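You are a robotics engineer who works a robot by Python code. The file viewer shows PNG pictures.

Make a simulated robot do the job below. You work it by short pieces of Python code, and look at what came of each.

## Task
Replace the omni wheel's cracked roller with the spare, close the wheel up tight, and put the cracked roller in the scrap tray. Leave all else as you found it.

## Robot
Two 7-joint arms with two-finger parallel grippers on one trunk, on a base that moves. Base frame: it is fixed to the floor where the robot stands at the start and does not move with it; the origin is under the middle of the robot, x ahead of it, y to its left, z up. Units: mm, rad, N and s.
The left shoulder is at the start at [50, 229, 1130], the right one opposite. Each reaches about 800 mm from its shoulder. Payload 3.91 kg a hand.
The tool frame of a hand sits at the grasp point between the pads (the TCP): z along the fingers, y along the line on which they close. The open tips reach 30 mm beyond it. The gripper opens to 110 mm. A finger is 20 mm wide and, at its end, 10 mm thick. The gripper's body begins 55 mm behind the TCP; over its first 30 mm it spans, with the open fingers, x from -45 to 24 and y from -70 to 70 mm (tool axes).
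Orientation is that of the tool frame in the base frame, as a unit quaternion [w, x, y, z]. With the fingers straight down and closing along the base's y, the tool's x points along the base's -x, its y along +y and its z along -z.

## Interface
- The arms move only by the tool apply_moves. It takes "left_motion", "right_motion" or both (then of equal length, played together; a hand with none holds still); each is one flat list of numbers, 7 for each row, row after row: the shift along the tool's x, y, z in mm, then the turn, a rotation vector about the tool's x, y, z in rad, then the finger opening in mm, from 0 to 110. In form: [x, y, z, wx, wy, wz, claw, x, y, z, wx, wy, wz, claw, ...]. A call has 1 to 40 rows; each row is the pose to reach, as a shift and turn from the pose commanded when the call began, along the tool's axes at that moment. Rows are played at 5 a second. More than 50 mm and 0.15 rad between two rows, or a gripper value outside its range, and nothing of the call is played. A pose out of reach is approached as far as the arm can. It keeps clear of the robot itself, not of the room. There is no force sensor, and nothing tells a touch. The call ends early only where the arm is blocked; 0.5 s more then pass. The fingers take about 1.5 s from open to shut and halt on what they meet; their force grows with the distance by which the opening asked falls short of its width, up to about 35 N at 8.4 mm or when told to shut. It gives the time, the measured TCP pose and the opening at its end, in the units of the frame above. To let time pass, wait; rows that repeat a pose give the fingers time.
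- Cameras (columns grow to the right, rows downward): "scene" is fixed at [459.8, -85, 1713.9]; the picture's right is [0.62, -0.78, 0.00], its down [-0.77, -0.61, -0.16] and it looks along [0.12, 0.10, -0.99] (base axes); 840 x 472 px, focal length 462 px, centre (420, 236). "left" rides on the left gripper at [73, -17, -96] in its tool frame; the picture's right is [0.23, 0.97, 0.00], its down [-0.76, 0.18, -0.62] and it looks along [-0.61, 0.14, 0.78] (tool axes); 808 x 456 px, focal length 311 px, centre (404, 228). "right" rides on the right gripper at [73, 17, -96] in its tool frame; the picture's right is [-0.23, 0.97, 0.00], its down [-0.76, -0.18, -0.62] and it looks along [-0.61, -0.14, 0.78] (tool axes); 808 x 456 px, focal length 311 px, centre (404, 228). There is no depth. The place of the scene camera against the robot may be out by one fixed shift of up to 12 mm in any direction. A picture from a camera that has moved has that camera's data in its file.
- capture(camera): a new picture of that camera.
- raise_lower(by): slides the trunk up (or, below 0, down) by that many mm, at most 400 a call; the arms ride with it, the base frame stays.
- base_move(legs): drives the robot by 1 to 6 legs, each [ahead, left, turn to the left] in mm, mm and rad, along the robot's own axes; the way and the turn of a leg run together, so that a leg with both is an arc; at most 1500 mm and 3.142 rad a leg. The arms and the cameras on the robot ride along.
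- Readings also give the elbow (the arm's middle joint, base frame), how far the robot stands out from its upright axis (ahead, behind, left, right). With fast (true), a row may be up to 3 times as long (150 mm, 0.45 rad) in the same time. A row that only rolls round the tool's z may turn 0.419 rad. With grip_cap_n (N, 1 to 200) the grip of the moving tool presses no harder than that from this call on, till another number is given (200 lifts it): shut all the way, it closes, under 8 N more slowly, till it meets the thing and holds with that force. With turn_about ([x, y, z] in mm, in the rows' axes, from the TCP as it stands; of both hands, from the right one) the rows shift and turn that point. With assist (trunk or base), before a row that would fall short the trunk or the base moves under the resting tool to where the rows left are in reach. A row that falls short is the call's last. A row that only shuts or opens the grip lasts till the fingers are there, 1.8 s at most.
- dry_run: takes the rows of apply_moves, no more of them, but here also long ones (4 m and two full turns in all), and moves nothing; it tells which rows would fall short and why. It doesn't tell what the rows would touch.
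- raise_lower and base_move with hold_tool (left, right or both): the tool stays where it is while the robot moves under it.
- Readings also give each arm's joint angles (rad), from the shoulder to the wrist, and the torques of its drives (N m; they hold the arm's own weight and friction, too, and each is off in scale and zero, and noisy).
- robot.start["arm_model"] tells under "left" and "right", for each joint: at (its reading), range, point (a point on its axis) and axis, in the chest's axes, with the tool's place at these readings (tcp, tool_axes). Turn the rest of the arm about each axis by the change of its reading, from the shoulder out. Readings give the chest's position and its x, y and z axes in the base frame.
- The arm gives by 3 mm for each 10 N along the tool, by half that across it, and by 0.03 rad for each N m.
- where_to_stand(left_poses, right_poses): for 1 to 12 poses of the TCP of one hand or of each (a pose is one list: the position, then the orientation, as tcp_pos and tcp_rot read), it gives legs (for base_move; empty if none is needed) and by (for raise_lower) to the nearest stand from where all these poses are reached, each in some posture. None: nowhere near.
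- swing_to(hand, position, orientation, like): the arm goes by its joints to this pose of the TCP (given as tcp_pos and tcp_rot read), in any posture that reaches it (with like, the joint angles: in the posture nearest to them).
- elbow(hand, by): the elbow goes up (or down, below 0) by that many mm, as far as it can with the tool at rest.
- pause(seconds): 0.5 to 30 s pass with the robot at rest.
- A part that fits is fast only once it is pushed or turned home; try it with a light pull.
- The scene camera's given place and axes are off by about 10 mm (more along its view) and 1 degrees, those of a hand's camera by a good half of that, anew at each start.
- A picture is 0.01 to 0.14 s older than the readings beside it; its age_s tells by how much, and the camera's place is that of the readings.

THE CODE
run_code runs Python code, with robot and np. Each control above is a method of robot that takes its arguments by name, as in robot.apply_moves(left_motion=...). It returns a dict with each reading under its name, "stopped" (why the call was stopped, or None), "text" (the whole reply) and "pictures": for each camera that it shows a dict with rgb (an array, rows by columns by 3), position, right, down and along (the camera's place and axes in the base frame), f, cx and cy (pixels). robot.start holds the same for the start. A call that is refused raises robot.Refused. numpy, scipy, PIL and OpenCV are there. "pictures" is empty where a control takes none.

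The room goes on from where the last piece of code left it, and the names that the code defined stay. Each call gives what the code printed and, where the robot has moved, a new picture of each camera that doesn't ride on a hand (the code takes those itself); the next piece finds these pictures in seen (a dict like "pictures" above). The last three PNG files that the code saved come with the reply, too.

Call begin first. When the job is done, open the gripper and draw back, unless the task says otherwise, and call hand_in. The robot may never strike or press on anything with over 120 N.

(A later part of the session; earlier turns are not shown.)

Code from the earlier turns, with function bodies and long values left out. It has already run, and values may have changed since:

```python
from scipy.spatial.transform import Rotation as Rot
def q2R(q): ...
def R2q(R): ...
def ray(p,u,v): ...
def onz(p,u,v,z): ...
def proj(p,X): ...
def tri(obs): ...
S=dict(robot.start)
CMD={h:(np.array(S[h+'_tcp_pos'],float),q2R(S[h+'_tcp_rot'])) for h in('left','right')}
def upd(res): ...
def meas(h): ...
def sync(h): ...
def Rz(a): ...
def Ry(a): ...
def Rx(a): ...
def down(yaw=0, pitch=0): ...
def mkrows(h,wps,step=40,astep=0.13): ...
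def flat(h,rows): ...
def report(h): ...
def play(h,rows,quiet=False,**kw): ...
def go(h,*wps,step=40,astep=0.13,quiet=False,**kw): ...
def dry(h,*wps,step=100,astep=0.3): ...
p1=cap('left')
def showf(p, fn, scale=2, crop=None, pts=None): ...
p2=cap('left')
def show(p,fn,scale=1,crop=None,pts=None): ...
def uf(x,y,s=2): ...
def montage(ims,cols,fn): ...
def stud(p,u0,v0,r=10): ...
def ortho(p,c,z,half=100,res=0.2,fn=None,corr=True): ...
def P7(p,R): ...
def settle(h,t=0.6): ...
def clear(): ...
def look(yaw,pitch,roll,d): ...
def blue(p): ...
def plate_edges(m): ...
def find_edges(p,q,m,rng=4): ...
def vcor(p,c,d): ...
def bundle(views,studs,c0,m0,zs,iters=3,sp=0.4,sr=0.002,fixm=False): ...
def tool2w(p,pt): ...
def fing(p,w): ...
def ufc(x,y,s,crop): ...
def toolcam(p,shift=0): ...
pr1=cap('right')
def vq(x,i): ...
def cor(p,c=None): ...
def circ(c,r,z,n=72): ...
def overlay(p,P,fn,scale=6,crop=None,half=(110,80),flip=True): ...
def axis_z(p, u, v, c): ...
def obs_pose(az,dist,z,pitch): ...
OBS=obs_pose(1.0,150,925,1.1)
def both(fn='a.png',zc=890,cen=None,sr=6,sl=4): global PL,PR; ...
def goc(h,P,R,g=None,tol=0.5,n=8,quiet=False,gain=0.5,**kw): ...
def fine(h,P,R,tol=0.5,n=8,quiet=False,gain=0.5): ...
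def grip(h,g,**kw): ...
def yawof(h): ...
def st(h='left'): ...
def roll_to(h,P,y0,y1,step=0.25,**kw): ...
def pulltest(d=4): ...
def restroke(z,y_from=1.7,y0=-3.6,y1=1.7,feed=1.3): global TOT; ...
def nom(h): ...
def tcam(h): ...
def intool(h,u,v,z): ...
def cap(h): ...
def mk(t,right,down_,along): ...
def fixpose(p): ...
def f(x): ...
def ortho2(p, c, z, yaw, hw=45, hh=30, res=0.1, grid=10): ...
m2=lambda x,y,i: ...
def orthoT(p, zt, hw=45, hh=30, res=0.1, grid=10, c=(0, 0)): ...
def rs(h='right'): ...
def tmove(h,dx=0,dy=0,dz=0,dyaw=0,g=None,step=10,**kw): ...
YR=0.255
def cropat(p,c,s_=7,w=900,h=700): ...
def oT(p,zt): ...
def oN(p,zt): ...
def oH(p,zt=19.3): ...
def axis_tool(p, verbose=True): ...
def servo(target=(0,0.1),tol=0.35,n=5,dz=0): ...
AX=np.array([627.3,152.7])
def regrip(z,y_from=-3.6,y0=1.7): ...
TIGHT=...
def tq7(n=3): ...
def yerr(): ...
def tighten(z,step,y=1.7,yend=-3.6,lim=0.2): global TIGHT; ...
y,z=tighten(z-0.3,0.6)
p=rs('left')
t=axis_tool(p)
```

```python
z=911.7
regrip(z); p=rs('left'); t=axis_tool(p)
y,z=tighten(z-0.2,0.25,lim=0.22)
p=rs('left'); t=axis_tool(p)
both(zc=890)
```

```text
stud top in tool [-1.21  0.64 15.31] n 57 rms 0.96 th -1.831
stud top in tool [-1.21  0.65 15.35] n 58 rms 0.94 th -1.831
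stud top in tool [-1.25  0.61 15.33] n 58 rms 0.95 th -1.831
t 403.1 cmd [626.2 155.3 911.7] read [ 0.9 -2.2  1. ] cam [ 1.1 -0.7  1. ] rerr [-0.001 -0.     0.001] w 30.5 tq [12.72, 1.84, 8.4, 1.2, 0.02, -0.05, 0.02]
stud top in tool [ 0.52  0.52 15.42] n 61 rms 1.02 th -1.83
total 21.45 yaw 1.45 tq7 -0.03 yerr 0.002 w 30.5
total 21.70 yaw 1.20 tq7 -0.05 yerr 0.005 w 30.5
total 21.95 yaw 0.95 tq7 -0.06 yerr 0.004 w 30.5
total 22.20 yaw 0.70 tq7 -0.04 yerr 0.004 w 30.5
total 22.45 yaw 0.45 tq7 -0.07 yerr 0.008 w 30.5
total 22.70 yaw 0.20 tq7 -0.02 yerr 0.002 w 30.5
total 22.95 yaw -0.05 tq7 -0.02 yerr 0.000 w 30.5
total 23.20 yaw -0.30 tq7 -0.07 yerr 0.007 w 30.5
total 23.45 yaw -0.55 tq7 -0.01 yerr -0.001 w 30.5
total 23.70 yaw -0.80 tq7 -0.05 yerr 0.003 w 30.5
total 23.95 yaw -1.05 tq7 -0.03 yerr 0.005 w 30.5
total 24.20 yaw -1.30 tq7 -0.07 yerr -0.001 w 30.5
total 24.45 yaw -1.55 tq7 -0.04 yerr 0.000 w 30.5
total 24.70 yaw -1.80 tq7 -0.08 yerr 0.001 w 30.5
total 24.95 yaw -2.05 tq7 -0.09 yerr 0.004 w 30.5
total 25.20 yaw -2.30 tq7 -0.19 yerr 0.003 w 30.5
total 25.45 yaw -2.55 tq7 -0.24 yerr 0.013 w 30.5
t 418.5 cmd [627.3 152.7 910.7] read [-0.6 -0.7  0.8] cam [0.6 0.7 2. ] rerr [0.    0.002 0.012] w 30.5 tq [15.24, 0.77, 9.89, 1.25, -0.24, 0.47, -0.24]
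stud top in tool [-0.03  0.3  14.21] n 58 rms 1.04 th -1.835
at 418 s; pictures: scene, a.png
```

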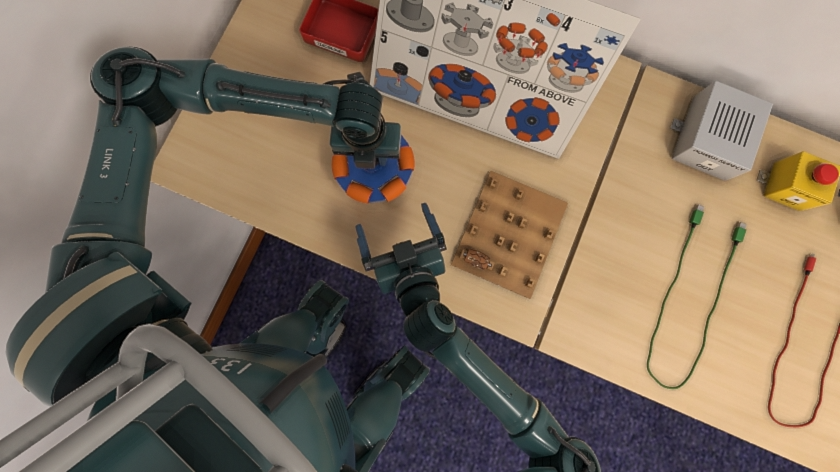

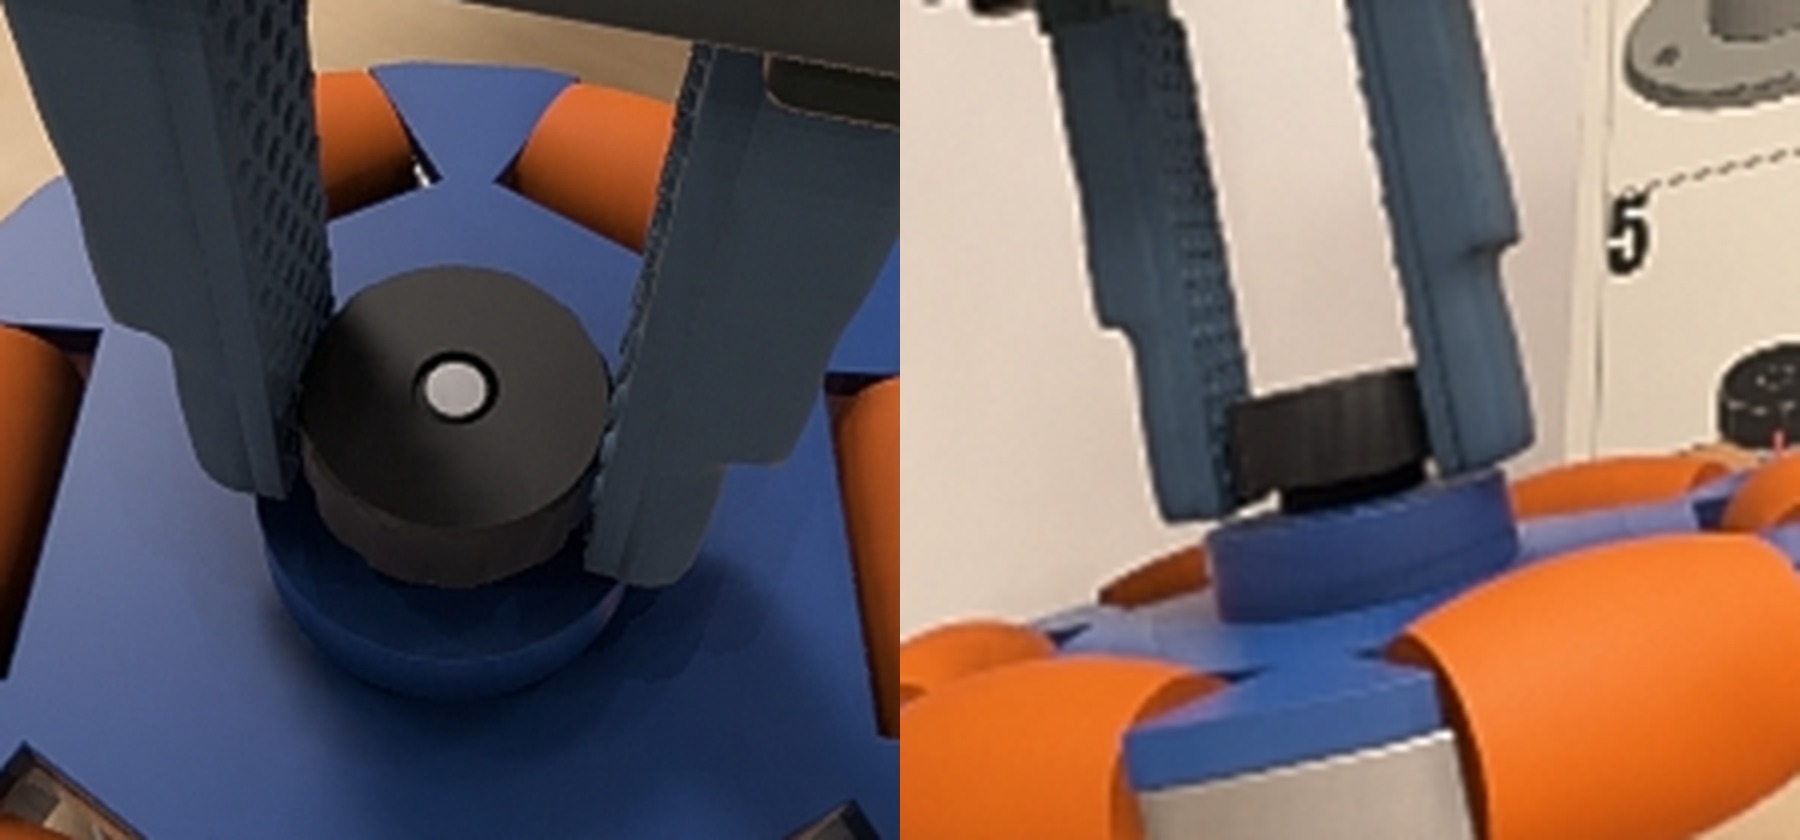

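```python
ims=[cap('left')]
y,z=tighten(z,0.06,y=y,yend=y-0.48,lim=0.55)
ims.append(cap('left'))
print(tq7())
def boost(im): return np.clip(im.astype(float)*2.2,0,255).astype(np.uint8)
montage([boost(orthoT(p,14.5,hw=22.5,hh=22.5,res=0.05,grid=0)) for p in ims],2,'a.png')
```

```text
total 25.51 yaw -2.61 tq7 -0.26 yerr 0.007 w 30.5
total 25.57 yaw -2.67 tq7 -0.30 yerr 0.009 w 30.5
total 25.63 yaw -2.73 tq7 -0.33 yerr 0.014 w 30.5
total 25.69 yaw -2.79 tq7 -0.32 yerr 0.006 w 30.5
total 25.75 yaw -2.85 tq7 -0.35 yerr 0.009 w 30.5
total 25.81 yaw -2.91 tq7 -0.33 yerr 0.009 w 30.4
total 25.87 yaw -2.97 tq7 -0.26 yerr 0.013 w 30.2
total 25.93 yaw -3.03 tq7 -0.37 yerr 0.012 w 30.0
-0.27
at 423 s; pictures: scene, a.png
```

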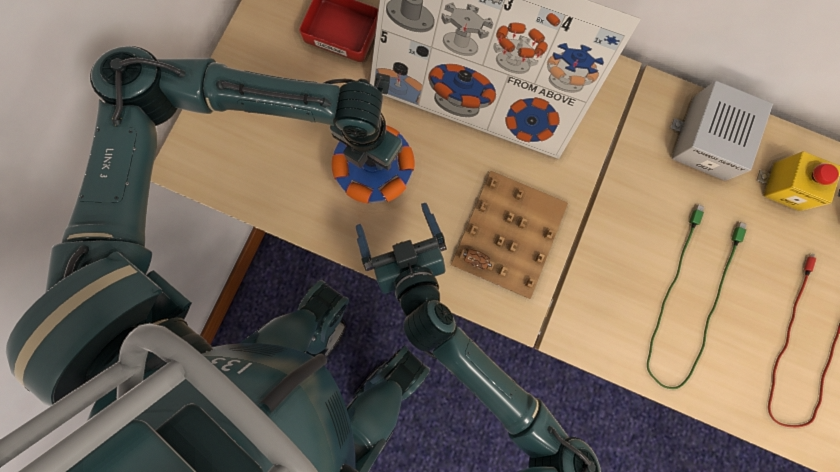

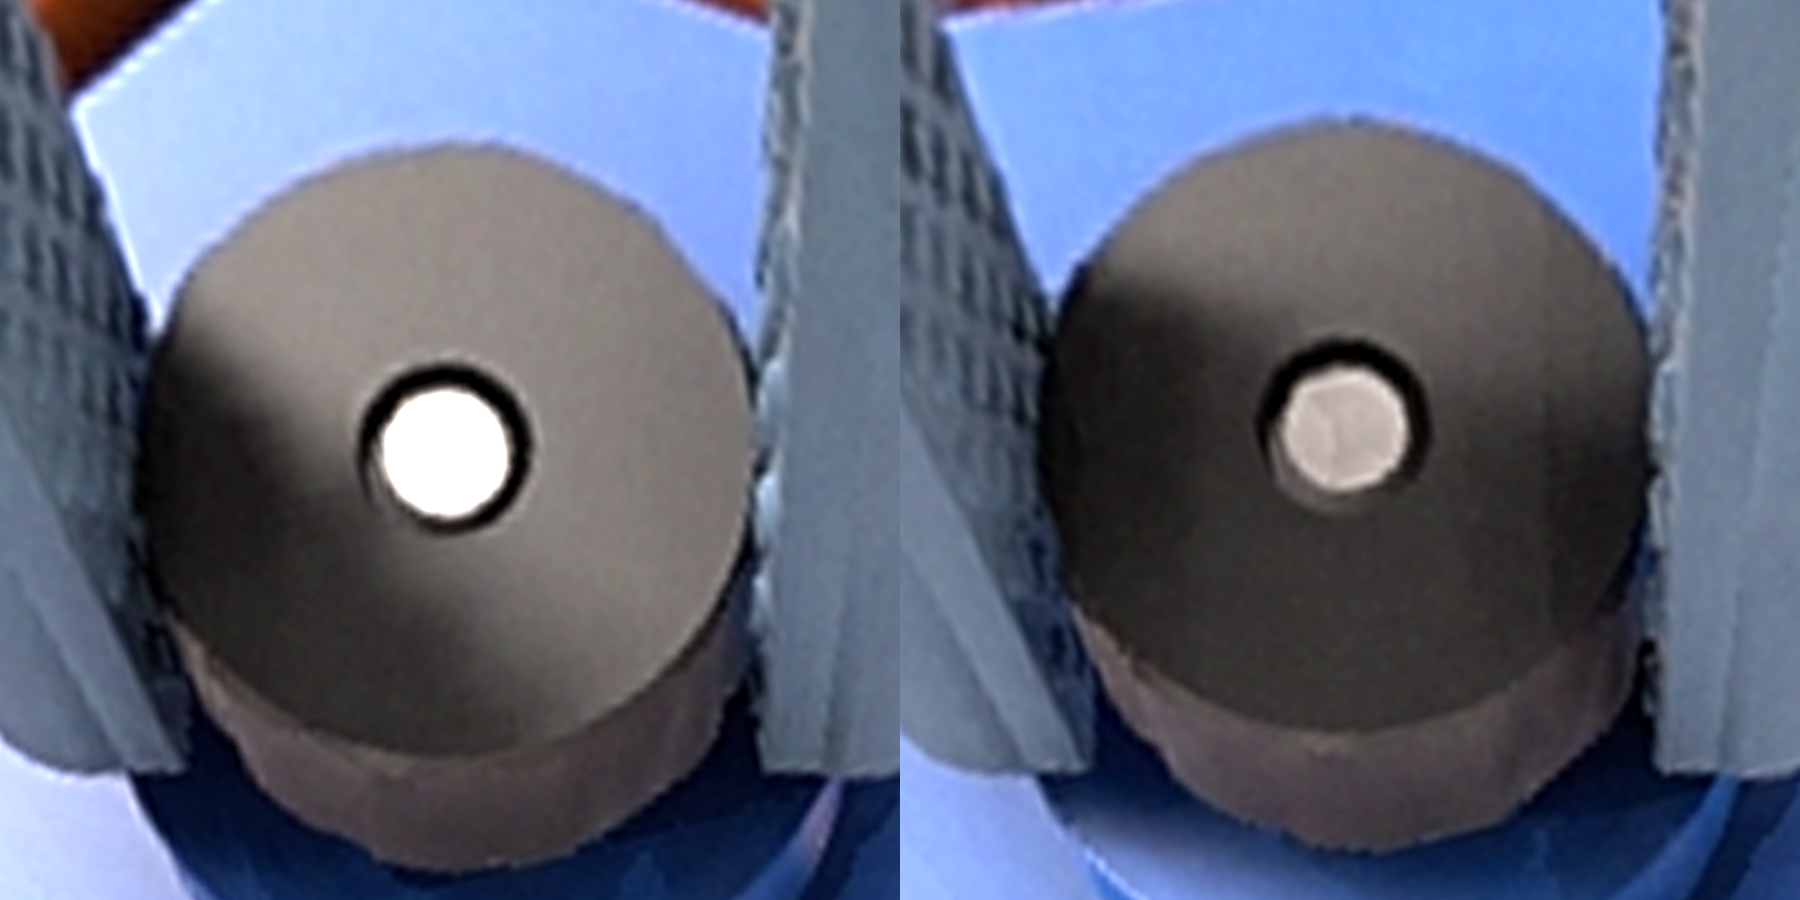

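```python
go('left',([*AX,911.3],down(y+0.03)),quiet=True)
grip('left',44,quiet=True)
def nutview():
    p=cap('left'); return boost(ortho2(p,(628.1,152.8),896.7,0,22.5,22.5,0.05,grid=0)),p
roll_to('left',[*AX,911.3],y+0.03,0.0,0.3); settle('left'); servo(target=(0.2,0.3),tol=0.6,n=3)
n0,pn0=nutview()
grip('left',0,grip_cap_n=200,quiet=True); p=rs('left')
y,z=tighten(911.2,0.06,y=0.0,yend=-0.72,lim=0.7)
go('left',([*AX,911.3],down(y+0.03)),quiet=True)
grip('left',44,quiet=True)
roll_to('left',[*AX,911.3],y+0.03,0.0,0.3); settle('left')
n1,pn1=nutview()
montage([boost(orthoT(p,14.5,hw=22.5,hh=22.5,res=0.05,grid=0)) for p in (pn0,pn1)],2,'a.png')
```

```text
stud top in tool [ 0.32  1.04 16.3 ] n 62 rms 1.05 th -1.832
stud top in tool [ 0.42 -0.12 16.31] n 64 rms 1.06 th -1.831
t 429.7 cmd [627.2 153.1 911.3] read [ 0.8 -0.5  1.8] cam [ 1.  -0.2  3.5] rerr [ 0.001 -0.004  0.002] w 30.3 tq [13.1, 1.37, 8.43, 1.36, 0.24, 0.22, -0.03]
total 25.99 yaw -0.06 tq7 -0.38 yerr 0.014 w 30.1
total 26.05 yaw -0.12 tq7 -0.37 yerr 0.014 w 30.1
total 26.11 yaw -0.18 tq7 -0.40 yerr 0.014 w 30.1
total 26.17 yaw -0.24 tq7 -0.42 yerr 0.014 w 30.1
total 26.23 yaw -0.30 tq7 -0.46 yerr 0.015 w 30.1
total 26.29 yaw -0.36 tq7 -0.41 yerr 0.016 w 30.1
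total 26.35 yaw -0.42 tq7 -0.50 yerr 0.019 w 30.1
total 26.41 yaw -0.48 tq7 -0.46 yerr 0.018 w 30.1
total 26.47 yaw -0.54 tq7 -0.56 yerr 0.020 w 30.4
total 26.53 yaw -0.60 tq7 -0.51 yerr 0.016 w 30.4
total 26.59 yaw -0.66 tq7 -0.53 yerr 0.019 w 30.4
total 26.65 yaw -0.72 tq7 -0.59 yerr 0.020 w 30.4
at 439 s; pictures: scene, a.png
```

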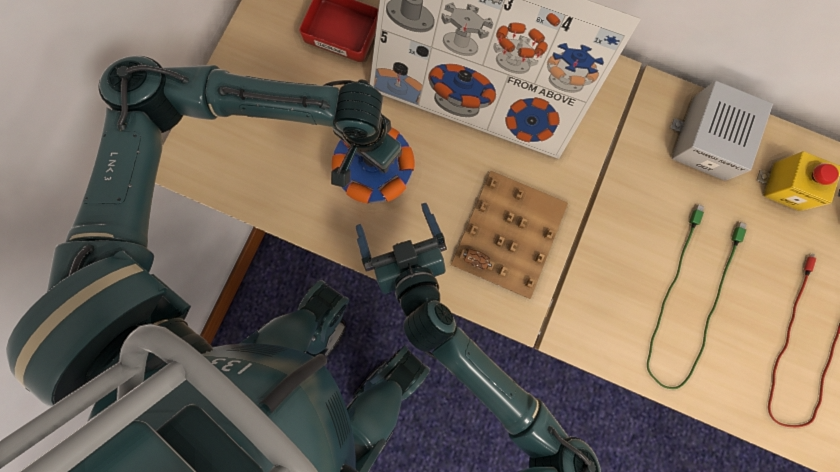

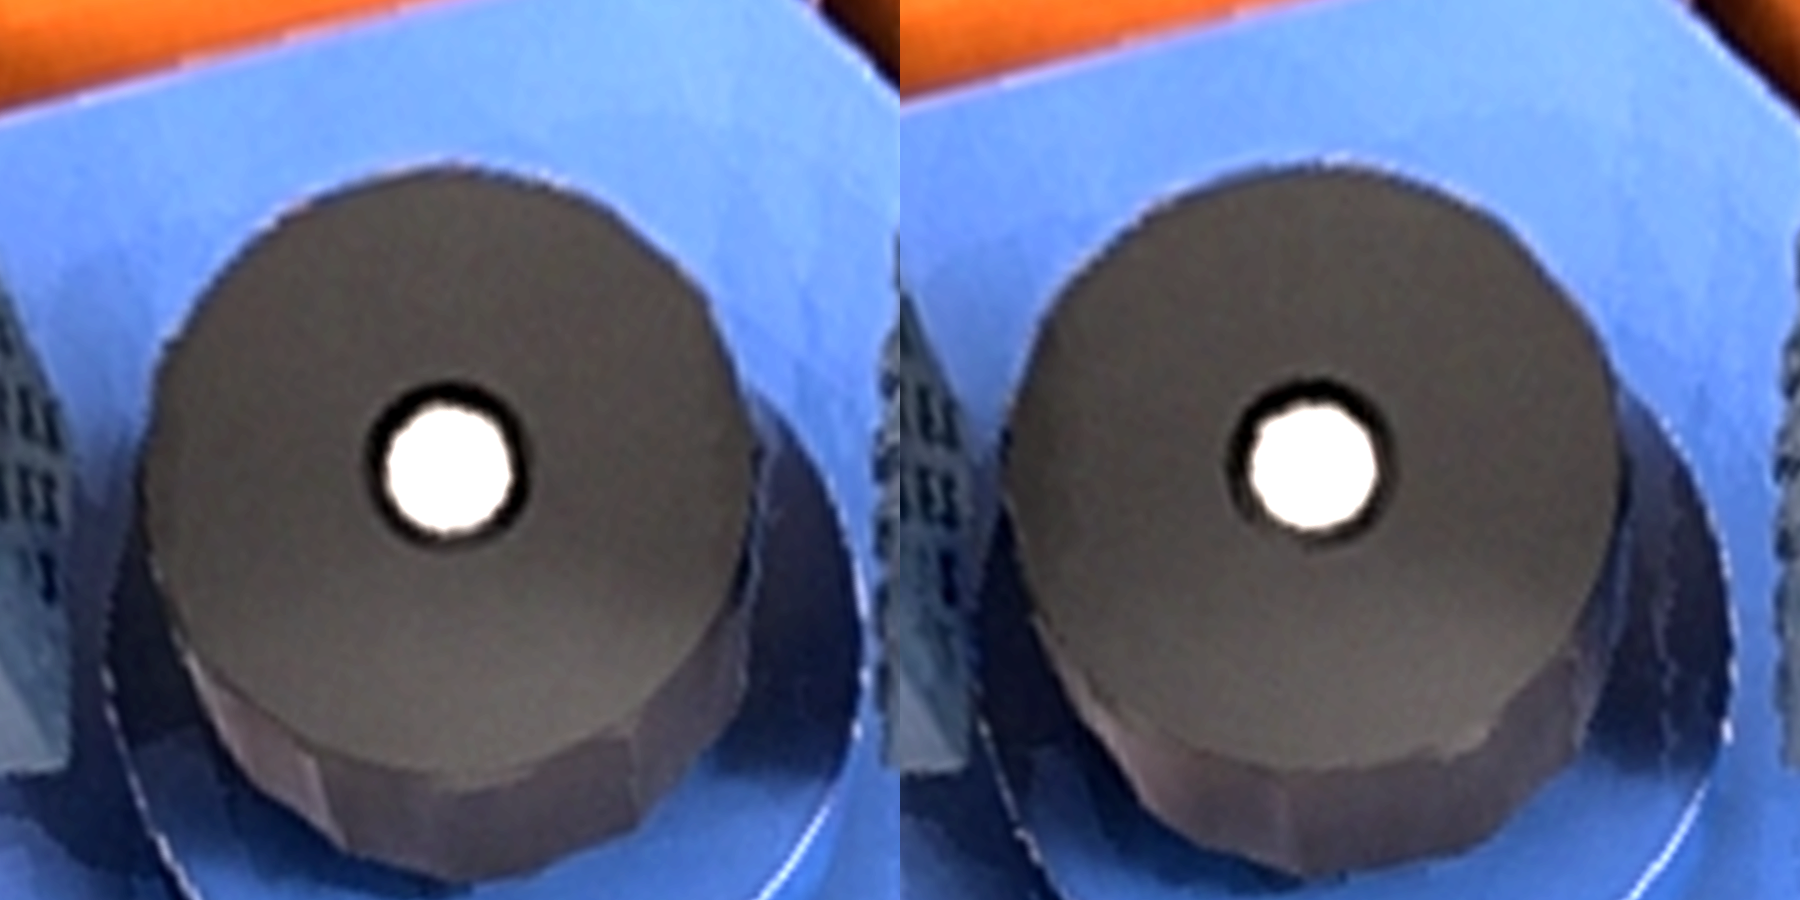

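```python
go('left',([*AX,935],down(0),60),([*AX,965],),step=15,quiet=True); settle('left')
both('b.png',zc=880,sl=3,sr=4)
go('right',(OBS[0]+[-20,-60,40],),([520,-200,1000],down(0.5,0.7)),([520,-330,1030],down(0.1,0.4)))
go('left',([660,240,1000],down(0.2,0.2)),quiet=True); print(clear())
go('left',([730,340,990],down(0.3,0.3)),quiet=True); print(clear()); settle('left')
T1=cap('left'); showf(T1,'a.png')
```

```text
right t 442.0 pos [526.  -79.7 977.8] err [  6.  250.3 -52.2] rerr [ 0.298 -0.529  0.733] w 109.9 q [0.888, 0.939, -1.253, 2.512, -2.627, 0.93, -2.356]
72
60
at 445 s; pictures: scene, b.png, a.png
```

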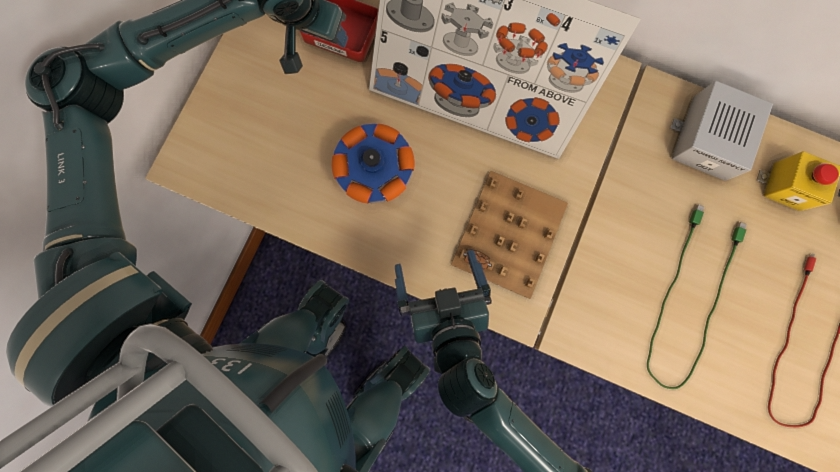

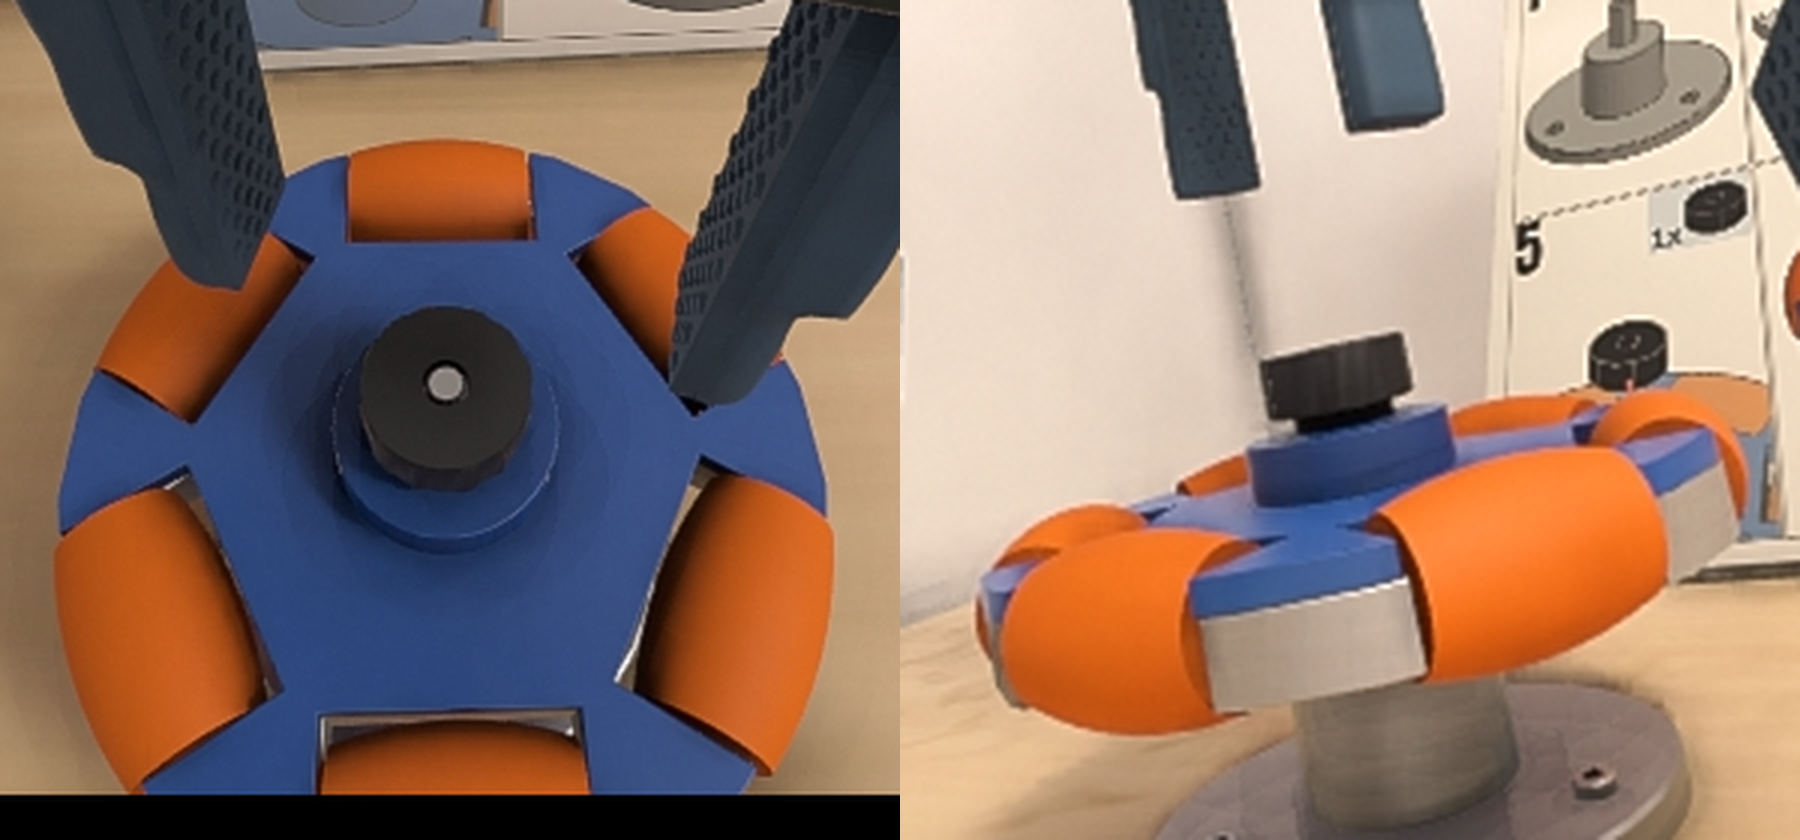

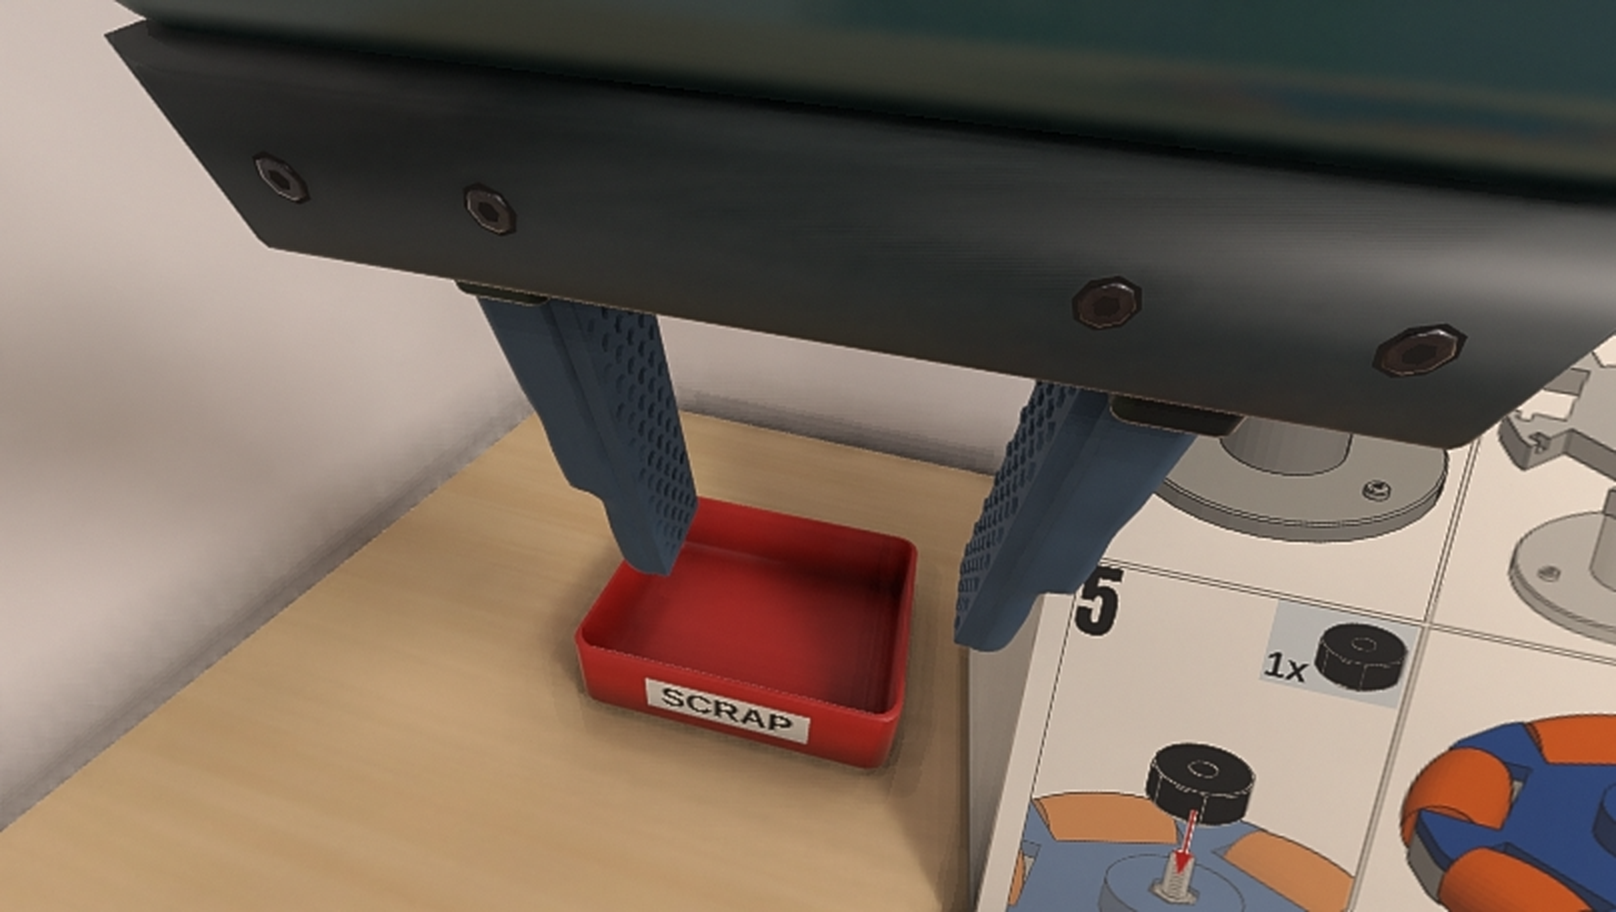

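```python
sync('right')
p1['h']='left'; p2['h']='left'
for nm,a,b in(('nearL',(574,640),(248,667)),('nearR',(900,720),(537,638)),('farR',(918,541),(534,562))):
    print(nm,tri([(cor(T1),*uf(*a)),(cor(p1),*uf(*b))]))
print('sheet top-left',tri([(cor(p2),*uf(440,458)),(cor(pr1),*uf(836,352))]))
print('sheet bottom-left',onz(cor(p1),*uf(598,741),800))
print(CMD['right'])
dry('right',([590,-130,1020],down(0.6,0.6)),([600,-300,1040],down(0.2,0.3)),([590,-400,1040],down(0,0.2)))
```

```text
nearL (array([750.697, 450.248, 848.187]), [array([-0.6, -0.3]), array([0.6, 0.1])])
nearR (array([793.537, 322.11 , 845.009]), [array([-3.5, -0.2]), array([ 2.3, -0.7])])
farR (array([907.305, 357.923, 831.354]), [array([-2. ,  0.1]), array([ 1.5, -0.4])])
sheet top-left (array([ 888.617,  312.158, 1060.609]), [array([-6.1,  3.9]), array([ 1.6, -2.7])])
sheet bottom-left [762.147 274.789 800.   ]
(array([526.2, -79.8, 977.7]), array([[-0.369, -0.759,  0.537],
       [-0.404,  0.651,  0.643],
       [-0.837,  0.02 , -0.546]]))
every row is in reach
at 445 s; pictures: scene
```

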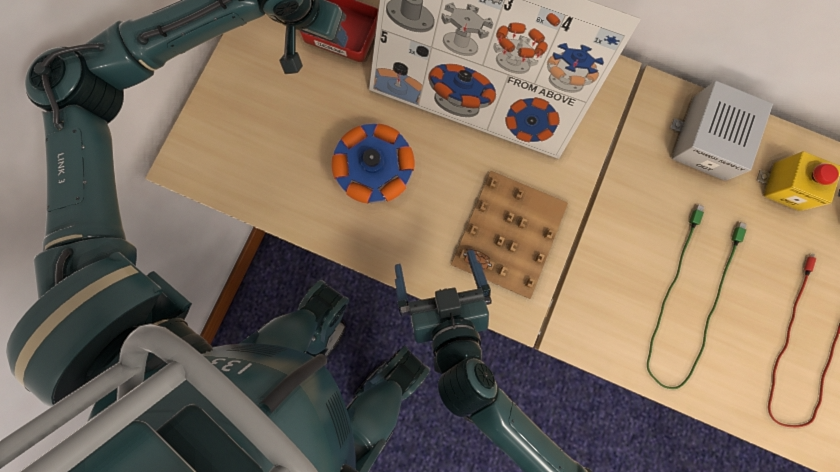

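```python
go('right',([590,-130,1020],down(0.6,0.6)),([600,-300,1040],down(0.2,0.3)),([590,-420,1040],down(0,0.2)))
dry('left',([660,240,1000],down(0.2,0.2)),([600,50,990],down(YR)),([607.5,-120,950],),([607.5,-120,860],))
```

```text
right t 448.1 pos [ 588.  -420.3 1039.3] err [-2.  -0.3 -0.7] rerr [-0. -0. -0.] w 109.9 q [1.267, 1.377, -1.018, 1.944, -1.634, 1.658, -2.608]
every row is in reach
at 448 s; pictures: scene
```

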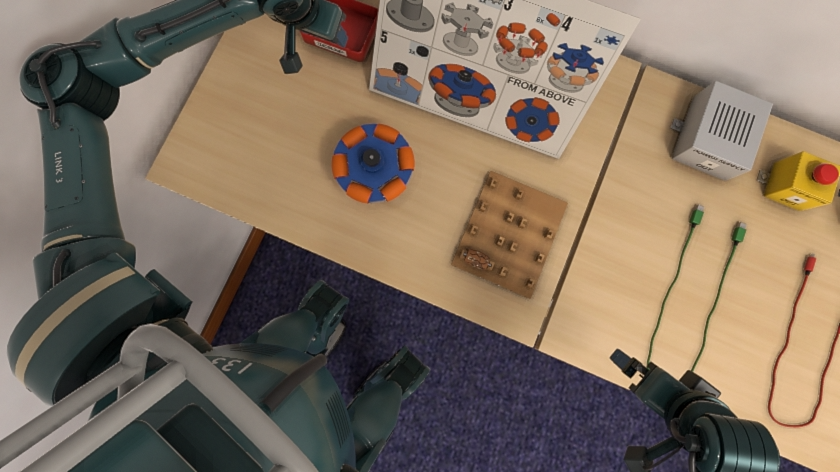

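```python
go('left',([660,240,1000],down(0.2,0.2),58),([600,50,990],down(YR)),([608,-119.5,950],),([608,-119.5,885],),(None,),step=30,quiet=True); print(clear(),S['left_joint angles'])
pA=rs('left')
montage([orthoT(pA,pA['tp'][2]-831.5)],1,'a.png')
```

```text
364 [1.309, -0.054, -1.518, 1.269, 1.302, -1.555, 1.58]
t 452.9 cmd [ 608.  -119.5  885. ] read [ 2.6 -1.9  0.7] cam [ 4.1 -0.5  2.1] rerr [-0.     0.002  0.003] w 57.7 tq [14.72, -0.18, 8.02, 1.6, 0.02, -0.14, 0.06]
at 453 s; pictures: scene, a.png
```

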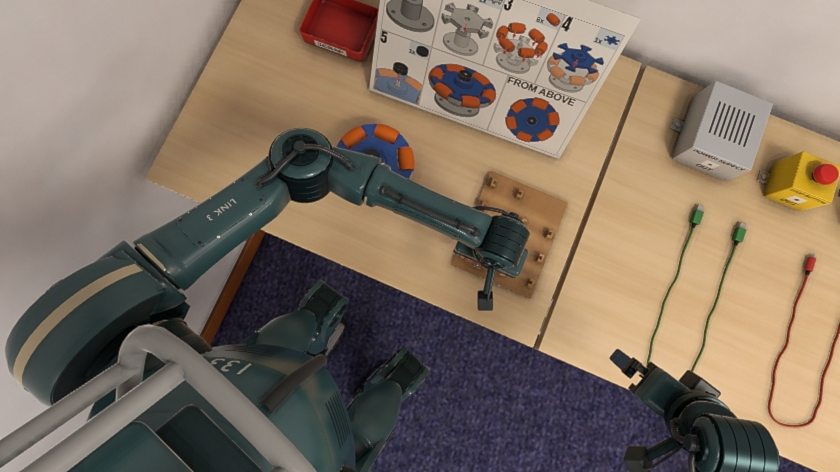

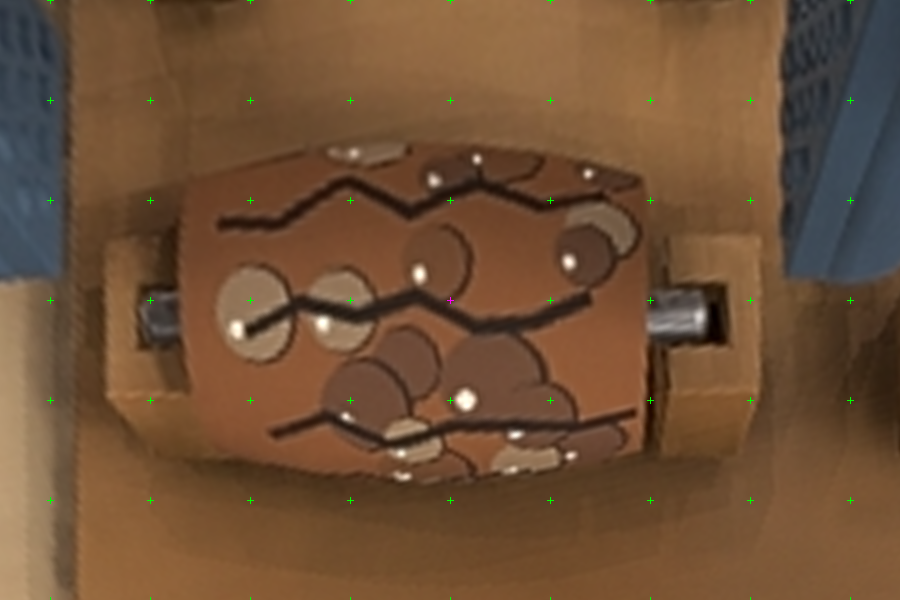

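```python
tmove('left',1.3,2.0,14); pA=rs('left')
tmove('left',0,0,10); pB=rs('left')
montage([orthoT(p,p['tp'][2]-831.5) for p in(pA,pB)],2,'a.png')
```

```text
t 453.8 cmd [ 606.2 -117.9  871. ] read [ 0.8 -2.4  0.3] cam [ 2.3 -2.6  1.1] rerr [ 0.001 -0.     0.002] w 57.7 tq [14.52, -0.79, 8.07, 1.32, 0.07, -0.09, -0.04]
t 454.6 cmd [ 606.2 -117.9  861. ] read [ 1.9 -0.9  1.5] cam [2.1 0.2 2.1] rerr [-0.002  0.     0.003] w 57.7 tq [13.79, -1.5, 7.66, 1.14, -0.04, -0.06, 0.01]
at 455 s; pictures: scene, a.png
```

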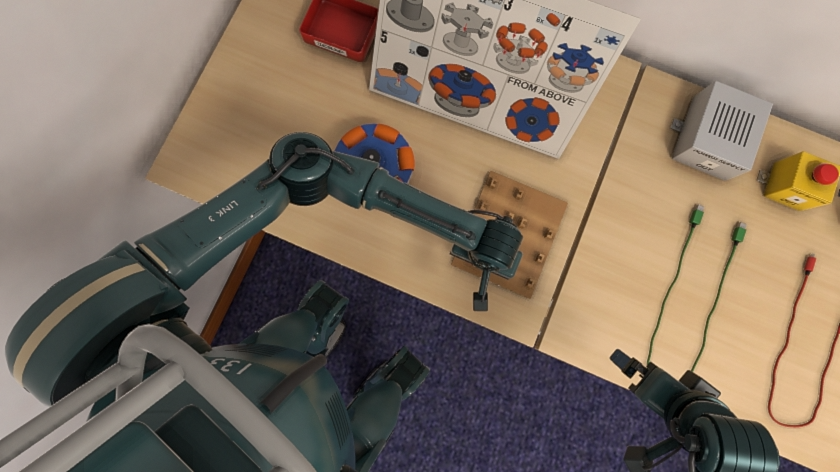

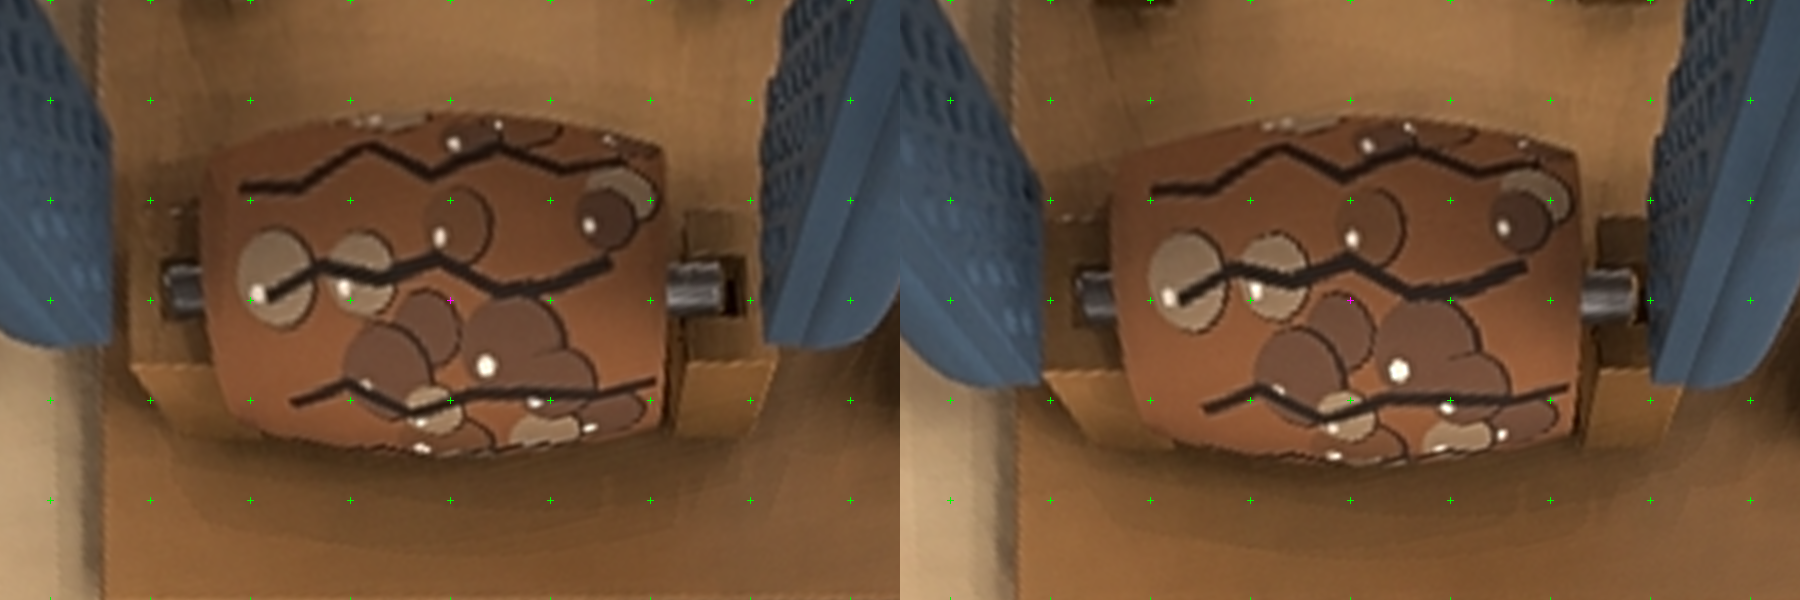

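```python
tmove('left',-0.4,-0.3,0.8)
grip('left',0,grip_cap_n=25,quiet=True); settle('left',0.5); pA=rs('left')
tmove('left',0,0,-8); tmove('left',0,0,-30); pB=rs('left')
montage([orthoT(p,30) for p in(pA,pB)],2,'a.png')
RT=down(0.3,0.45)
TR=np.array([817,409,819.5])
PT=TR-RT[:,2]*32.5; print(PT)
dry('left',([606,-118,980],),([600,50,990],down(YR)),([670,240,990],down(0.2,0.1)),([740,370,970],down(0.3,0.3)),(PT+[0,0,80],RT),(PT,))
```

```text
t 457.0 cmd [ 606.7 -118.1  860.2] read [ 0.2 -1.7  1.5] cam [ 1.7 -3.2  3.5] rerr [-0.002  0.     0.003] w 43.1 tq [14.06, -0.74, 7.9, 1.59, 0.02, -0.1, 0.01]
t 458.6 cmd [ 606.7 -118.1  898.2] read [-0.  -0.7  0.3] cam [ 1.3 -0.8  1.7] rerr [-0.001  0.002  0.003] w 43.1 tq [14.71, -0.98, 8.32, 1.07, 0.07, -0.19, -0.05]
[803.495 404.822 848.765]
every row is in reach
at 459 s; pictures: scene, a.png
```

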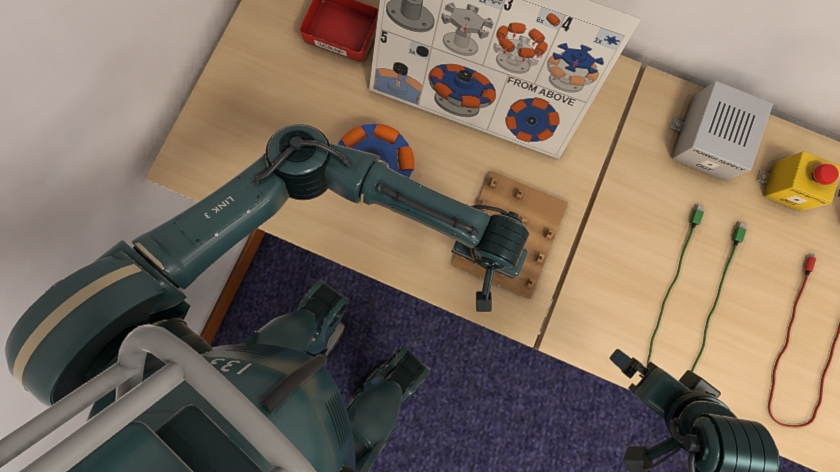

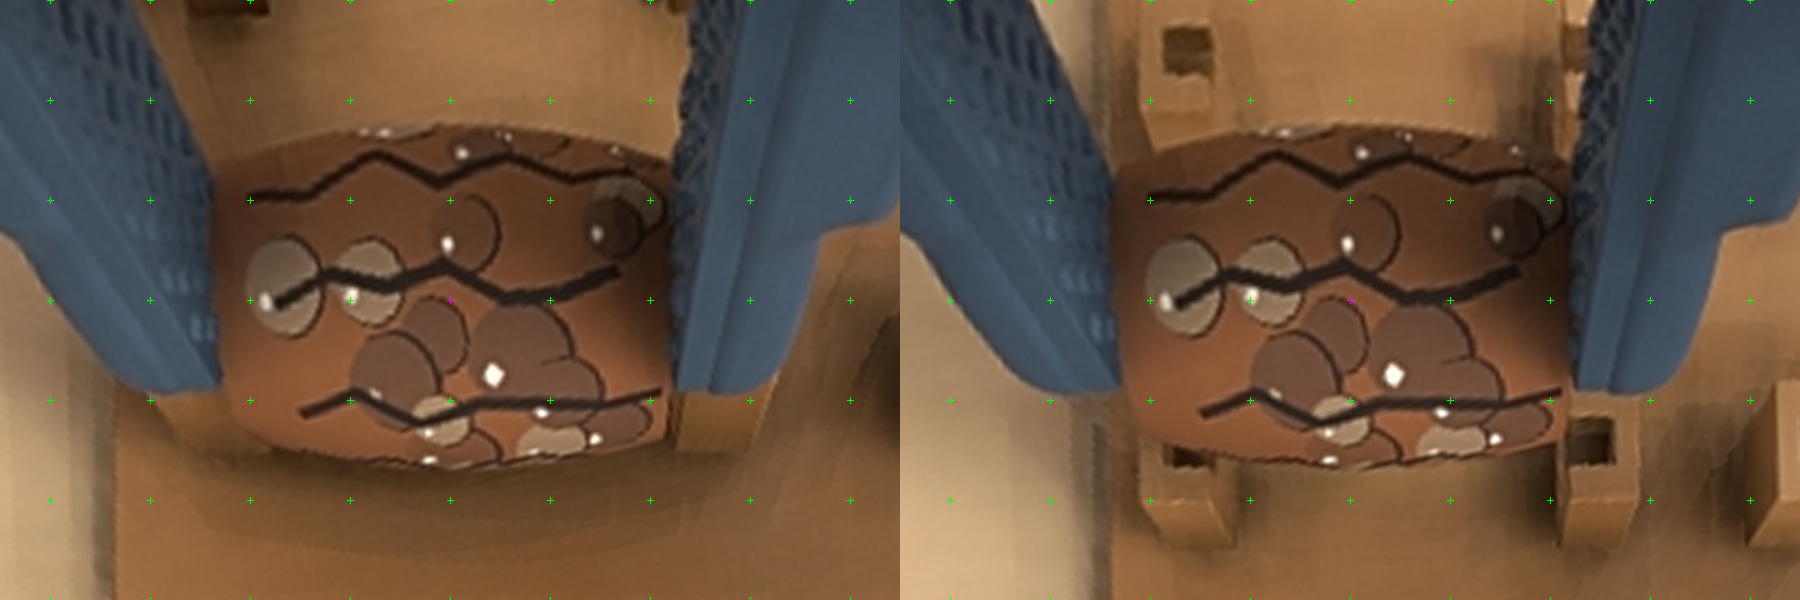

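```python
go('left',([606,-118,985],),([600,50,990],down(YR)),([675,240,990],down(0.2,0.1)),step=30,quiet=True); print(clear())
go('left',([745,365,970],down(0.3,0.25)),step=25,quiet=True); print(clear())
go('left',(PT+[0,0,80],RT),(None,),step=20,quiet=True); print(clear()); pA=rs('left')
showf(pA,'a.png',2,None,[proj(cor(pA),[817,409,803])])
```

```text
90
70
85
t 465.5 cmd [803.5 404.8 928.8] read [-0.5 -1.2  0.8] cam [ 1.8 -0.2  2.4] rerr [-0.003 -0.007  0.003] w 43.1 tq [15.08, 3.27, 8.08, 0.93, -0.3, 0.2, 0.06]
at 466 s; pictures: scene, a.png
```

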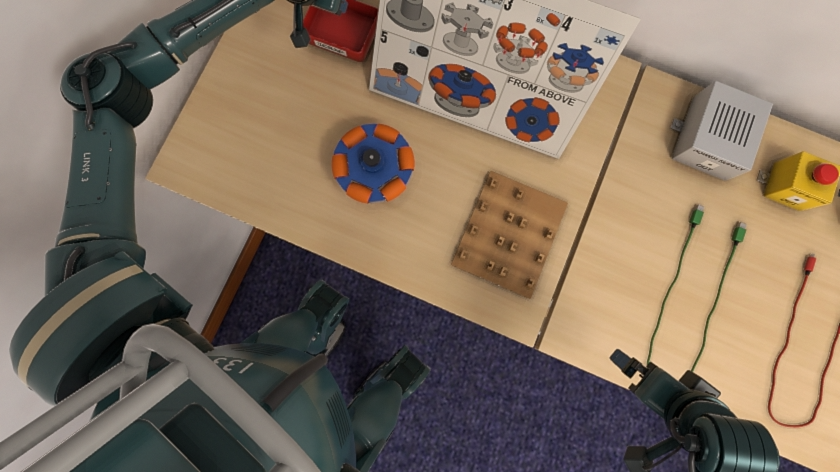

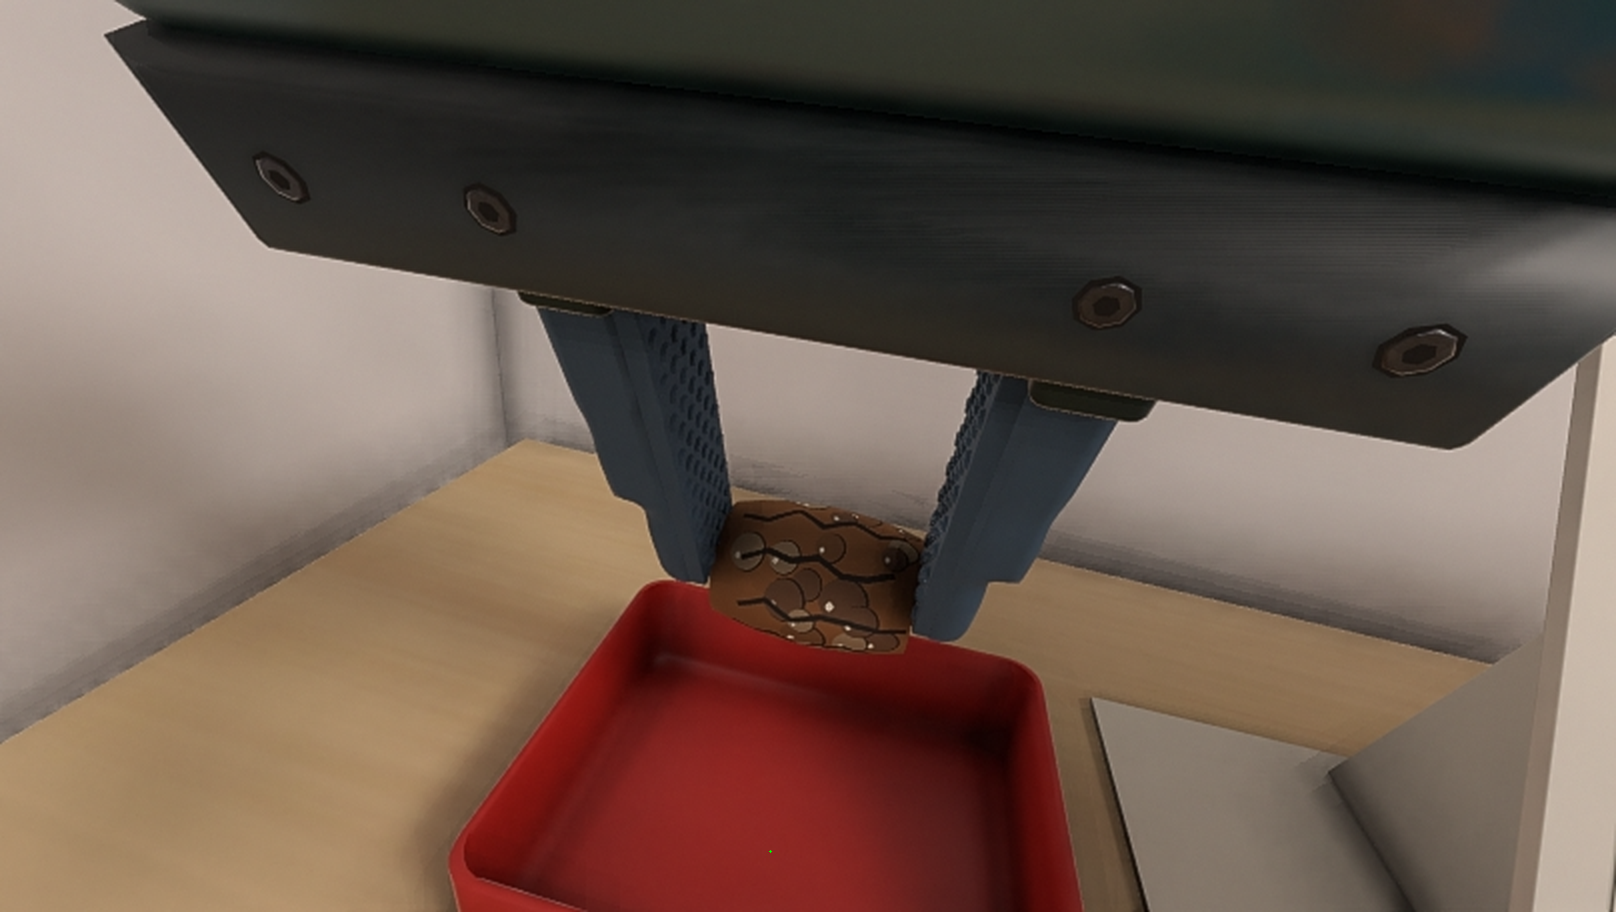

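```python
PT=PT+[2,-3,0]
go('left',(PT+[0,0,35],RT),step=15,quiet=True); pA=rs('left')
go('left',(PT+[0,0,8],RT),(None,),step=10,quiet=True); pA=rs('left')
for k in range(7):
    go('left',(CMD['left'][0]-[0,0,2],),(None,),quiet=True); p=rs('left')
    if (meas('left')[0][2]+p['tp'][2])/2-CMD['left'][0][2]>2.8: break
showf(p,'a.png',2); print(clear())
```

```text
t 466.7 cmd [805.5 401.8 883.8] read [ 0.4 -2.4  1.6] cam [ 1.5 -2.3  3.5] rerr [-0.001 -0.003  0.003] w 43.1 tq [15.15, 3.22, 7.91, 0.96, -0.27, 0.19, 0.02]
t 467.7 cmd [805.5 401.8 856.8] read [-0.6 -2.9  2.3] cam [ 1.  -0.8  3.6] rerr [-0.003 -0.006  0.003] w 43.1 tq [14.47, 3.13, 7.7, 0.64, -0.22, 0.3, -0.03]
t 468.2 cmd [805.5 401.8 854.8] read [ 0.2 -2.3  1.2] cam [ 0.7 -1.   3. ] rerr [-0.001 -0.005  0.003] w 43.1 tq [14.77, 3.41, 7.62, 0.85, -0.25, 0.32, 0.05]
t 468.9 cmd [805.5 401.8 852.8] read [-0.3 -1.9  0.9] cam [ 0.4 -1.7  2.5] rerr [-0.003 -0.005  0.004] w 43.1 tq [14.7, 3.27, 7.57, 0.78, -0.24, 0.32, 0.0]
t 469.5 cmd [805.5 401.8 850.8] read [-1.4 -2.6  1.8] cam [ 0.7 -1.   2.4] rerr [-0.003 -0.005  0.005] w 43.1 tq [14.74, 3.29, 7.7, 0.69, -0.24, 0.32, 0.0]
t 470.0 cmd [805.5 401.8 848.8] read [-2.5 -3.2  2.9] cam [-0.4 -2.1  3.6] rerr [-0.002 -0.007  0.004] w 43.1 tq [12.72, 3.24, 6.81, 0.81, -0.16, 0.25, 0.05]
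102
at 470 s; pictures: scene, a.png
```

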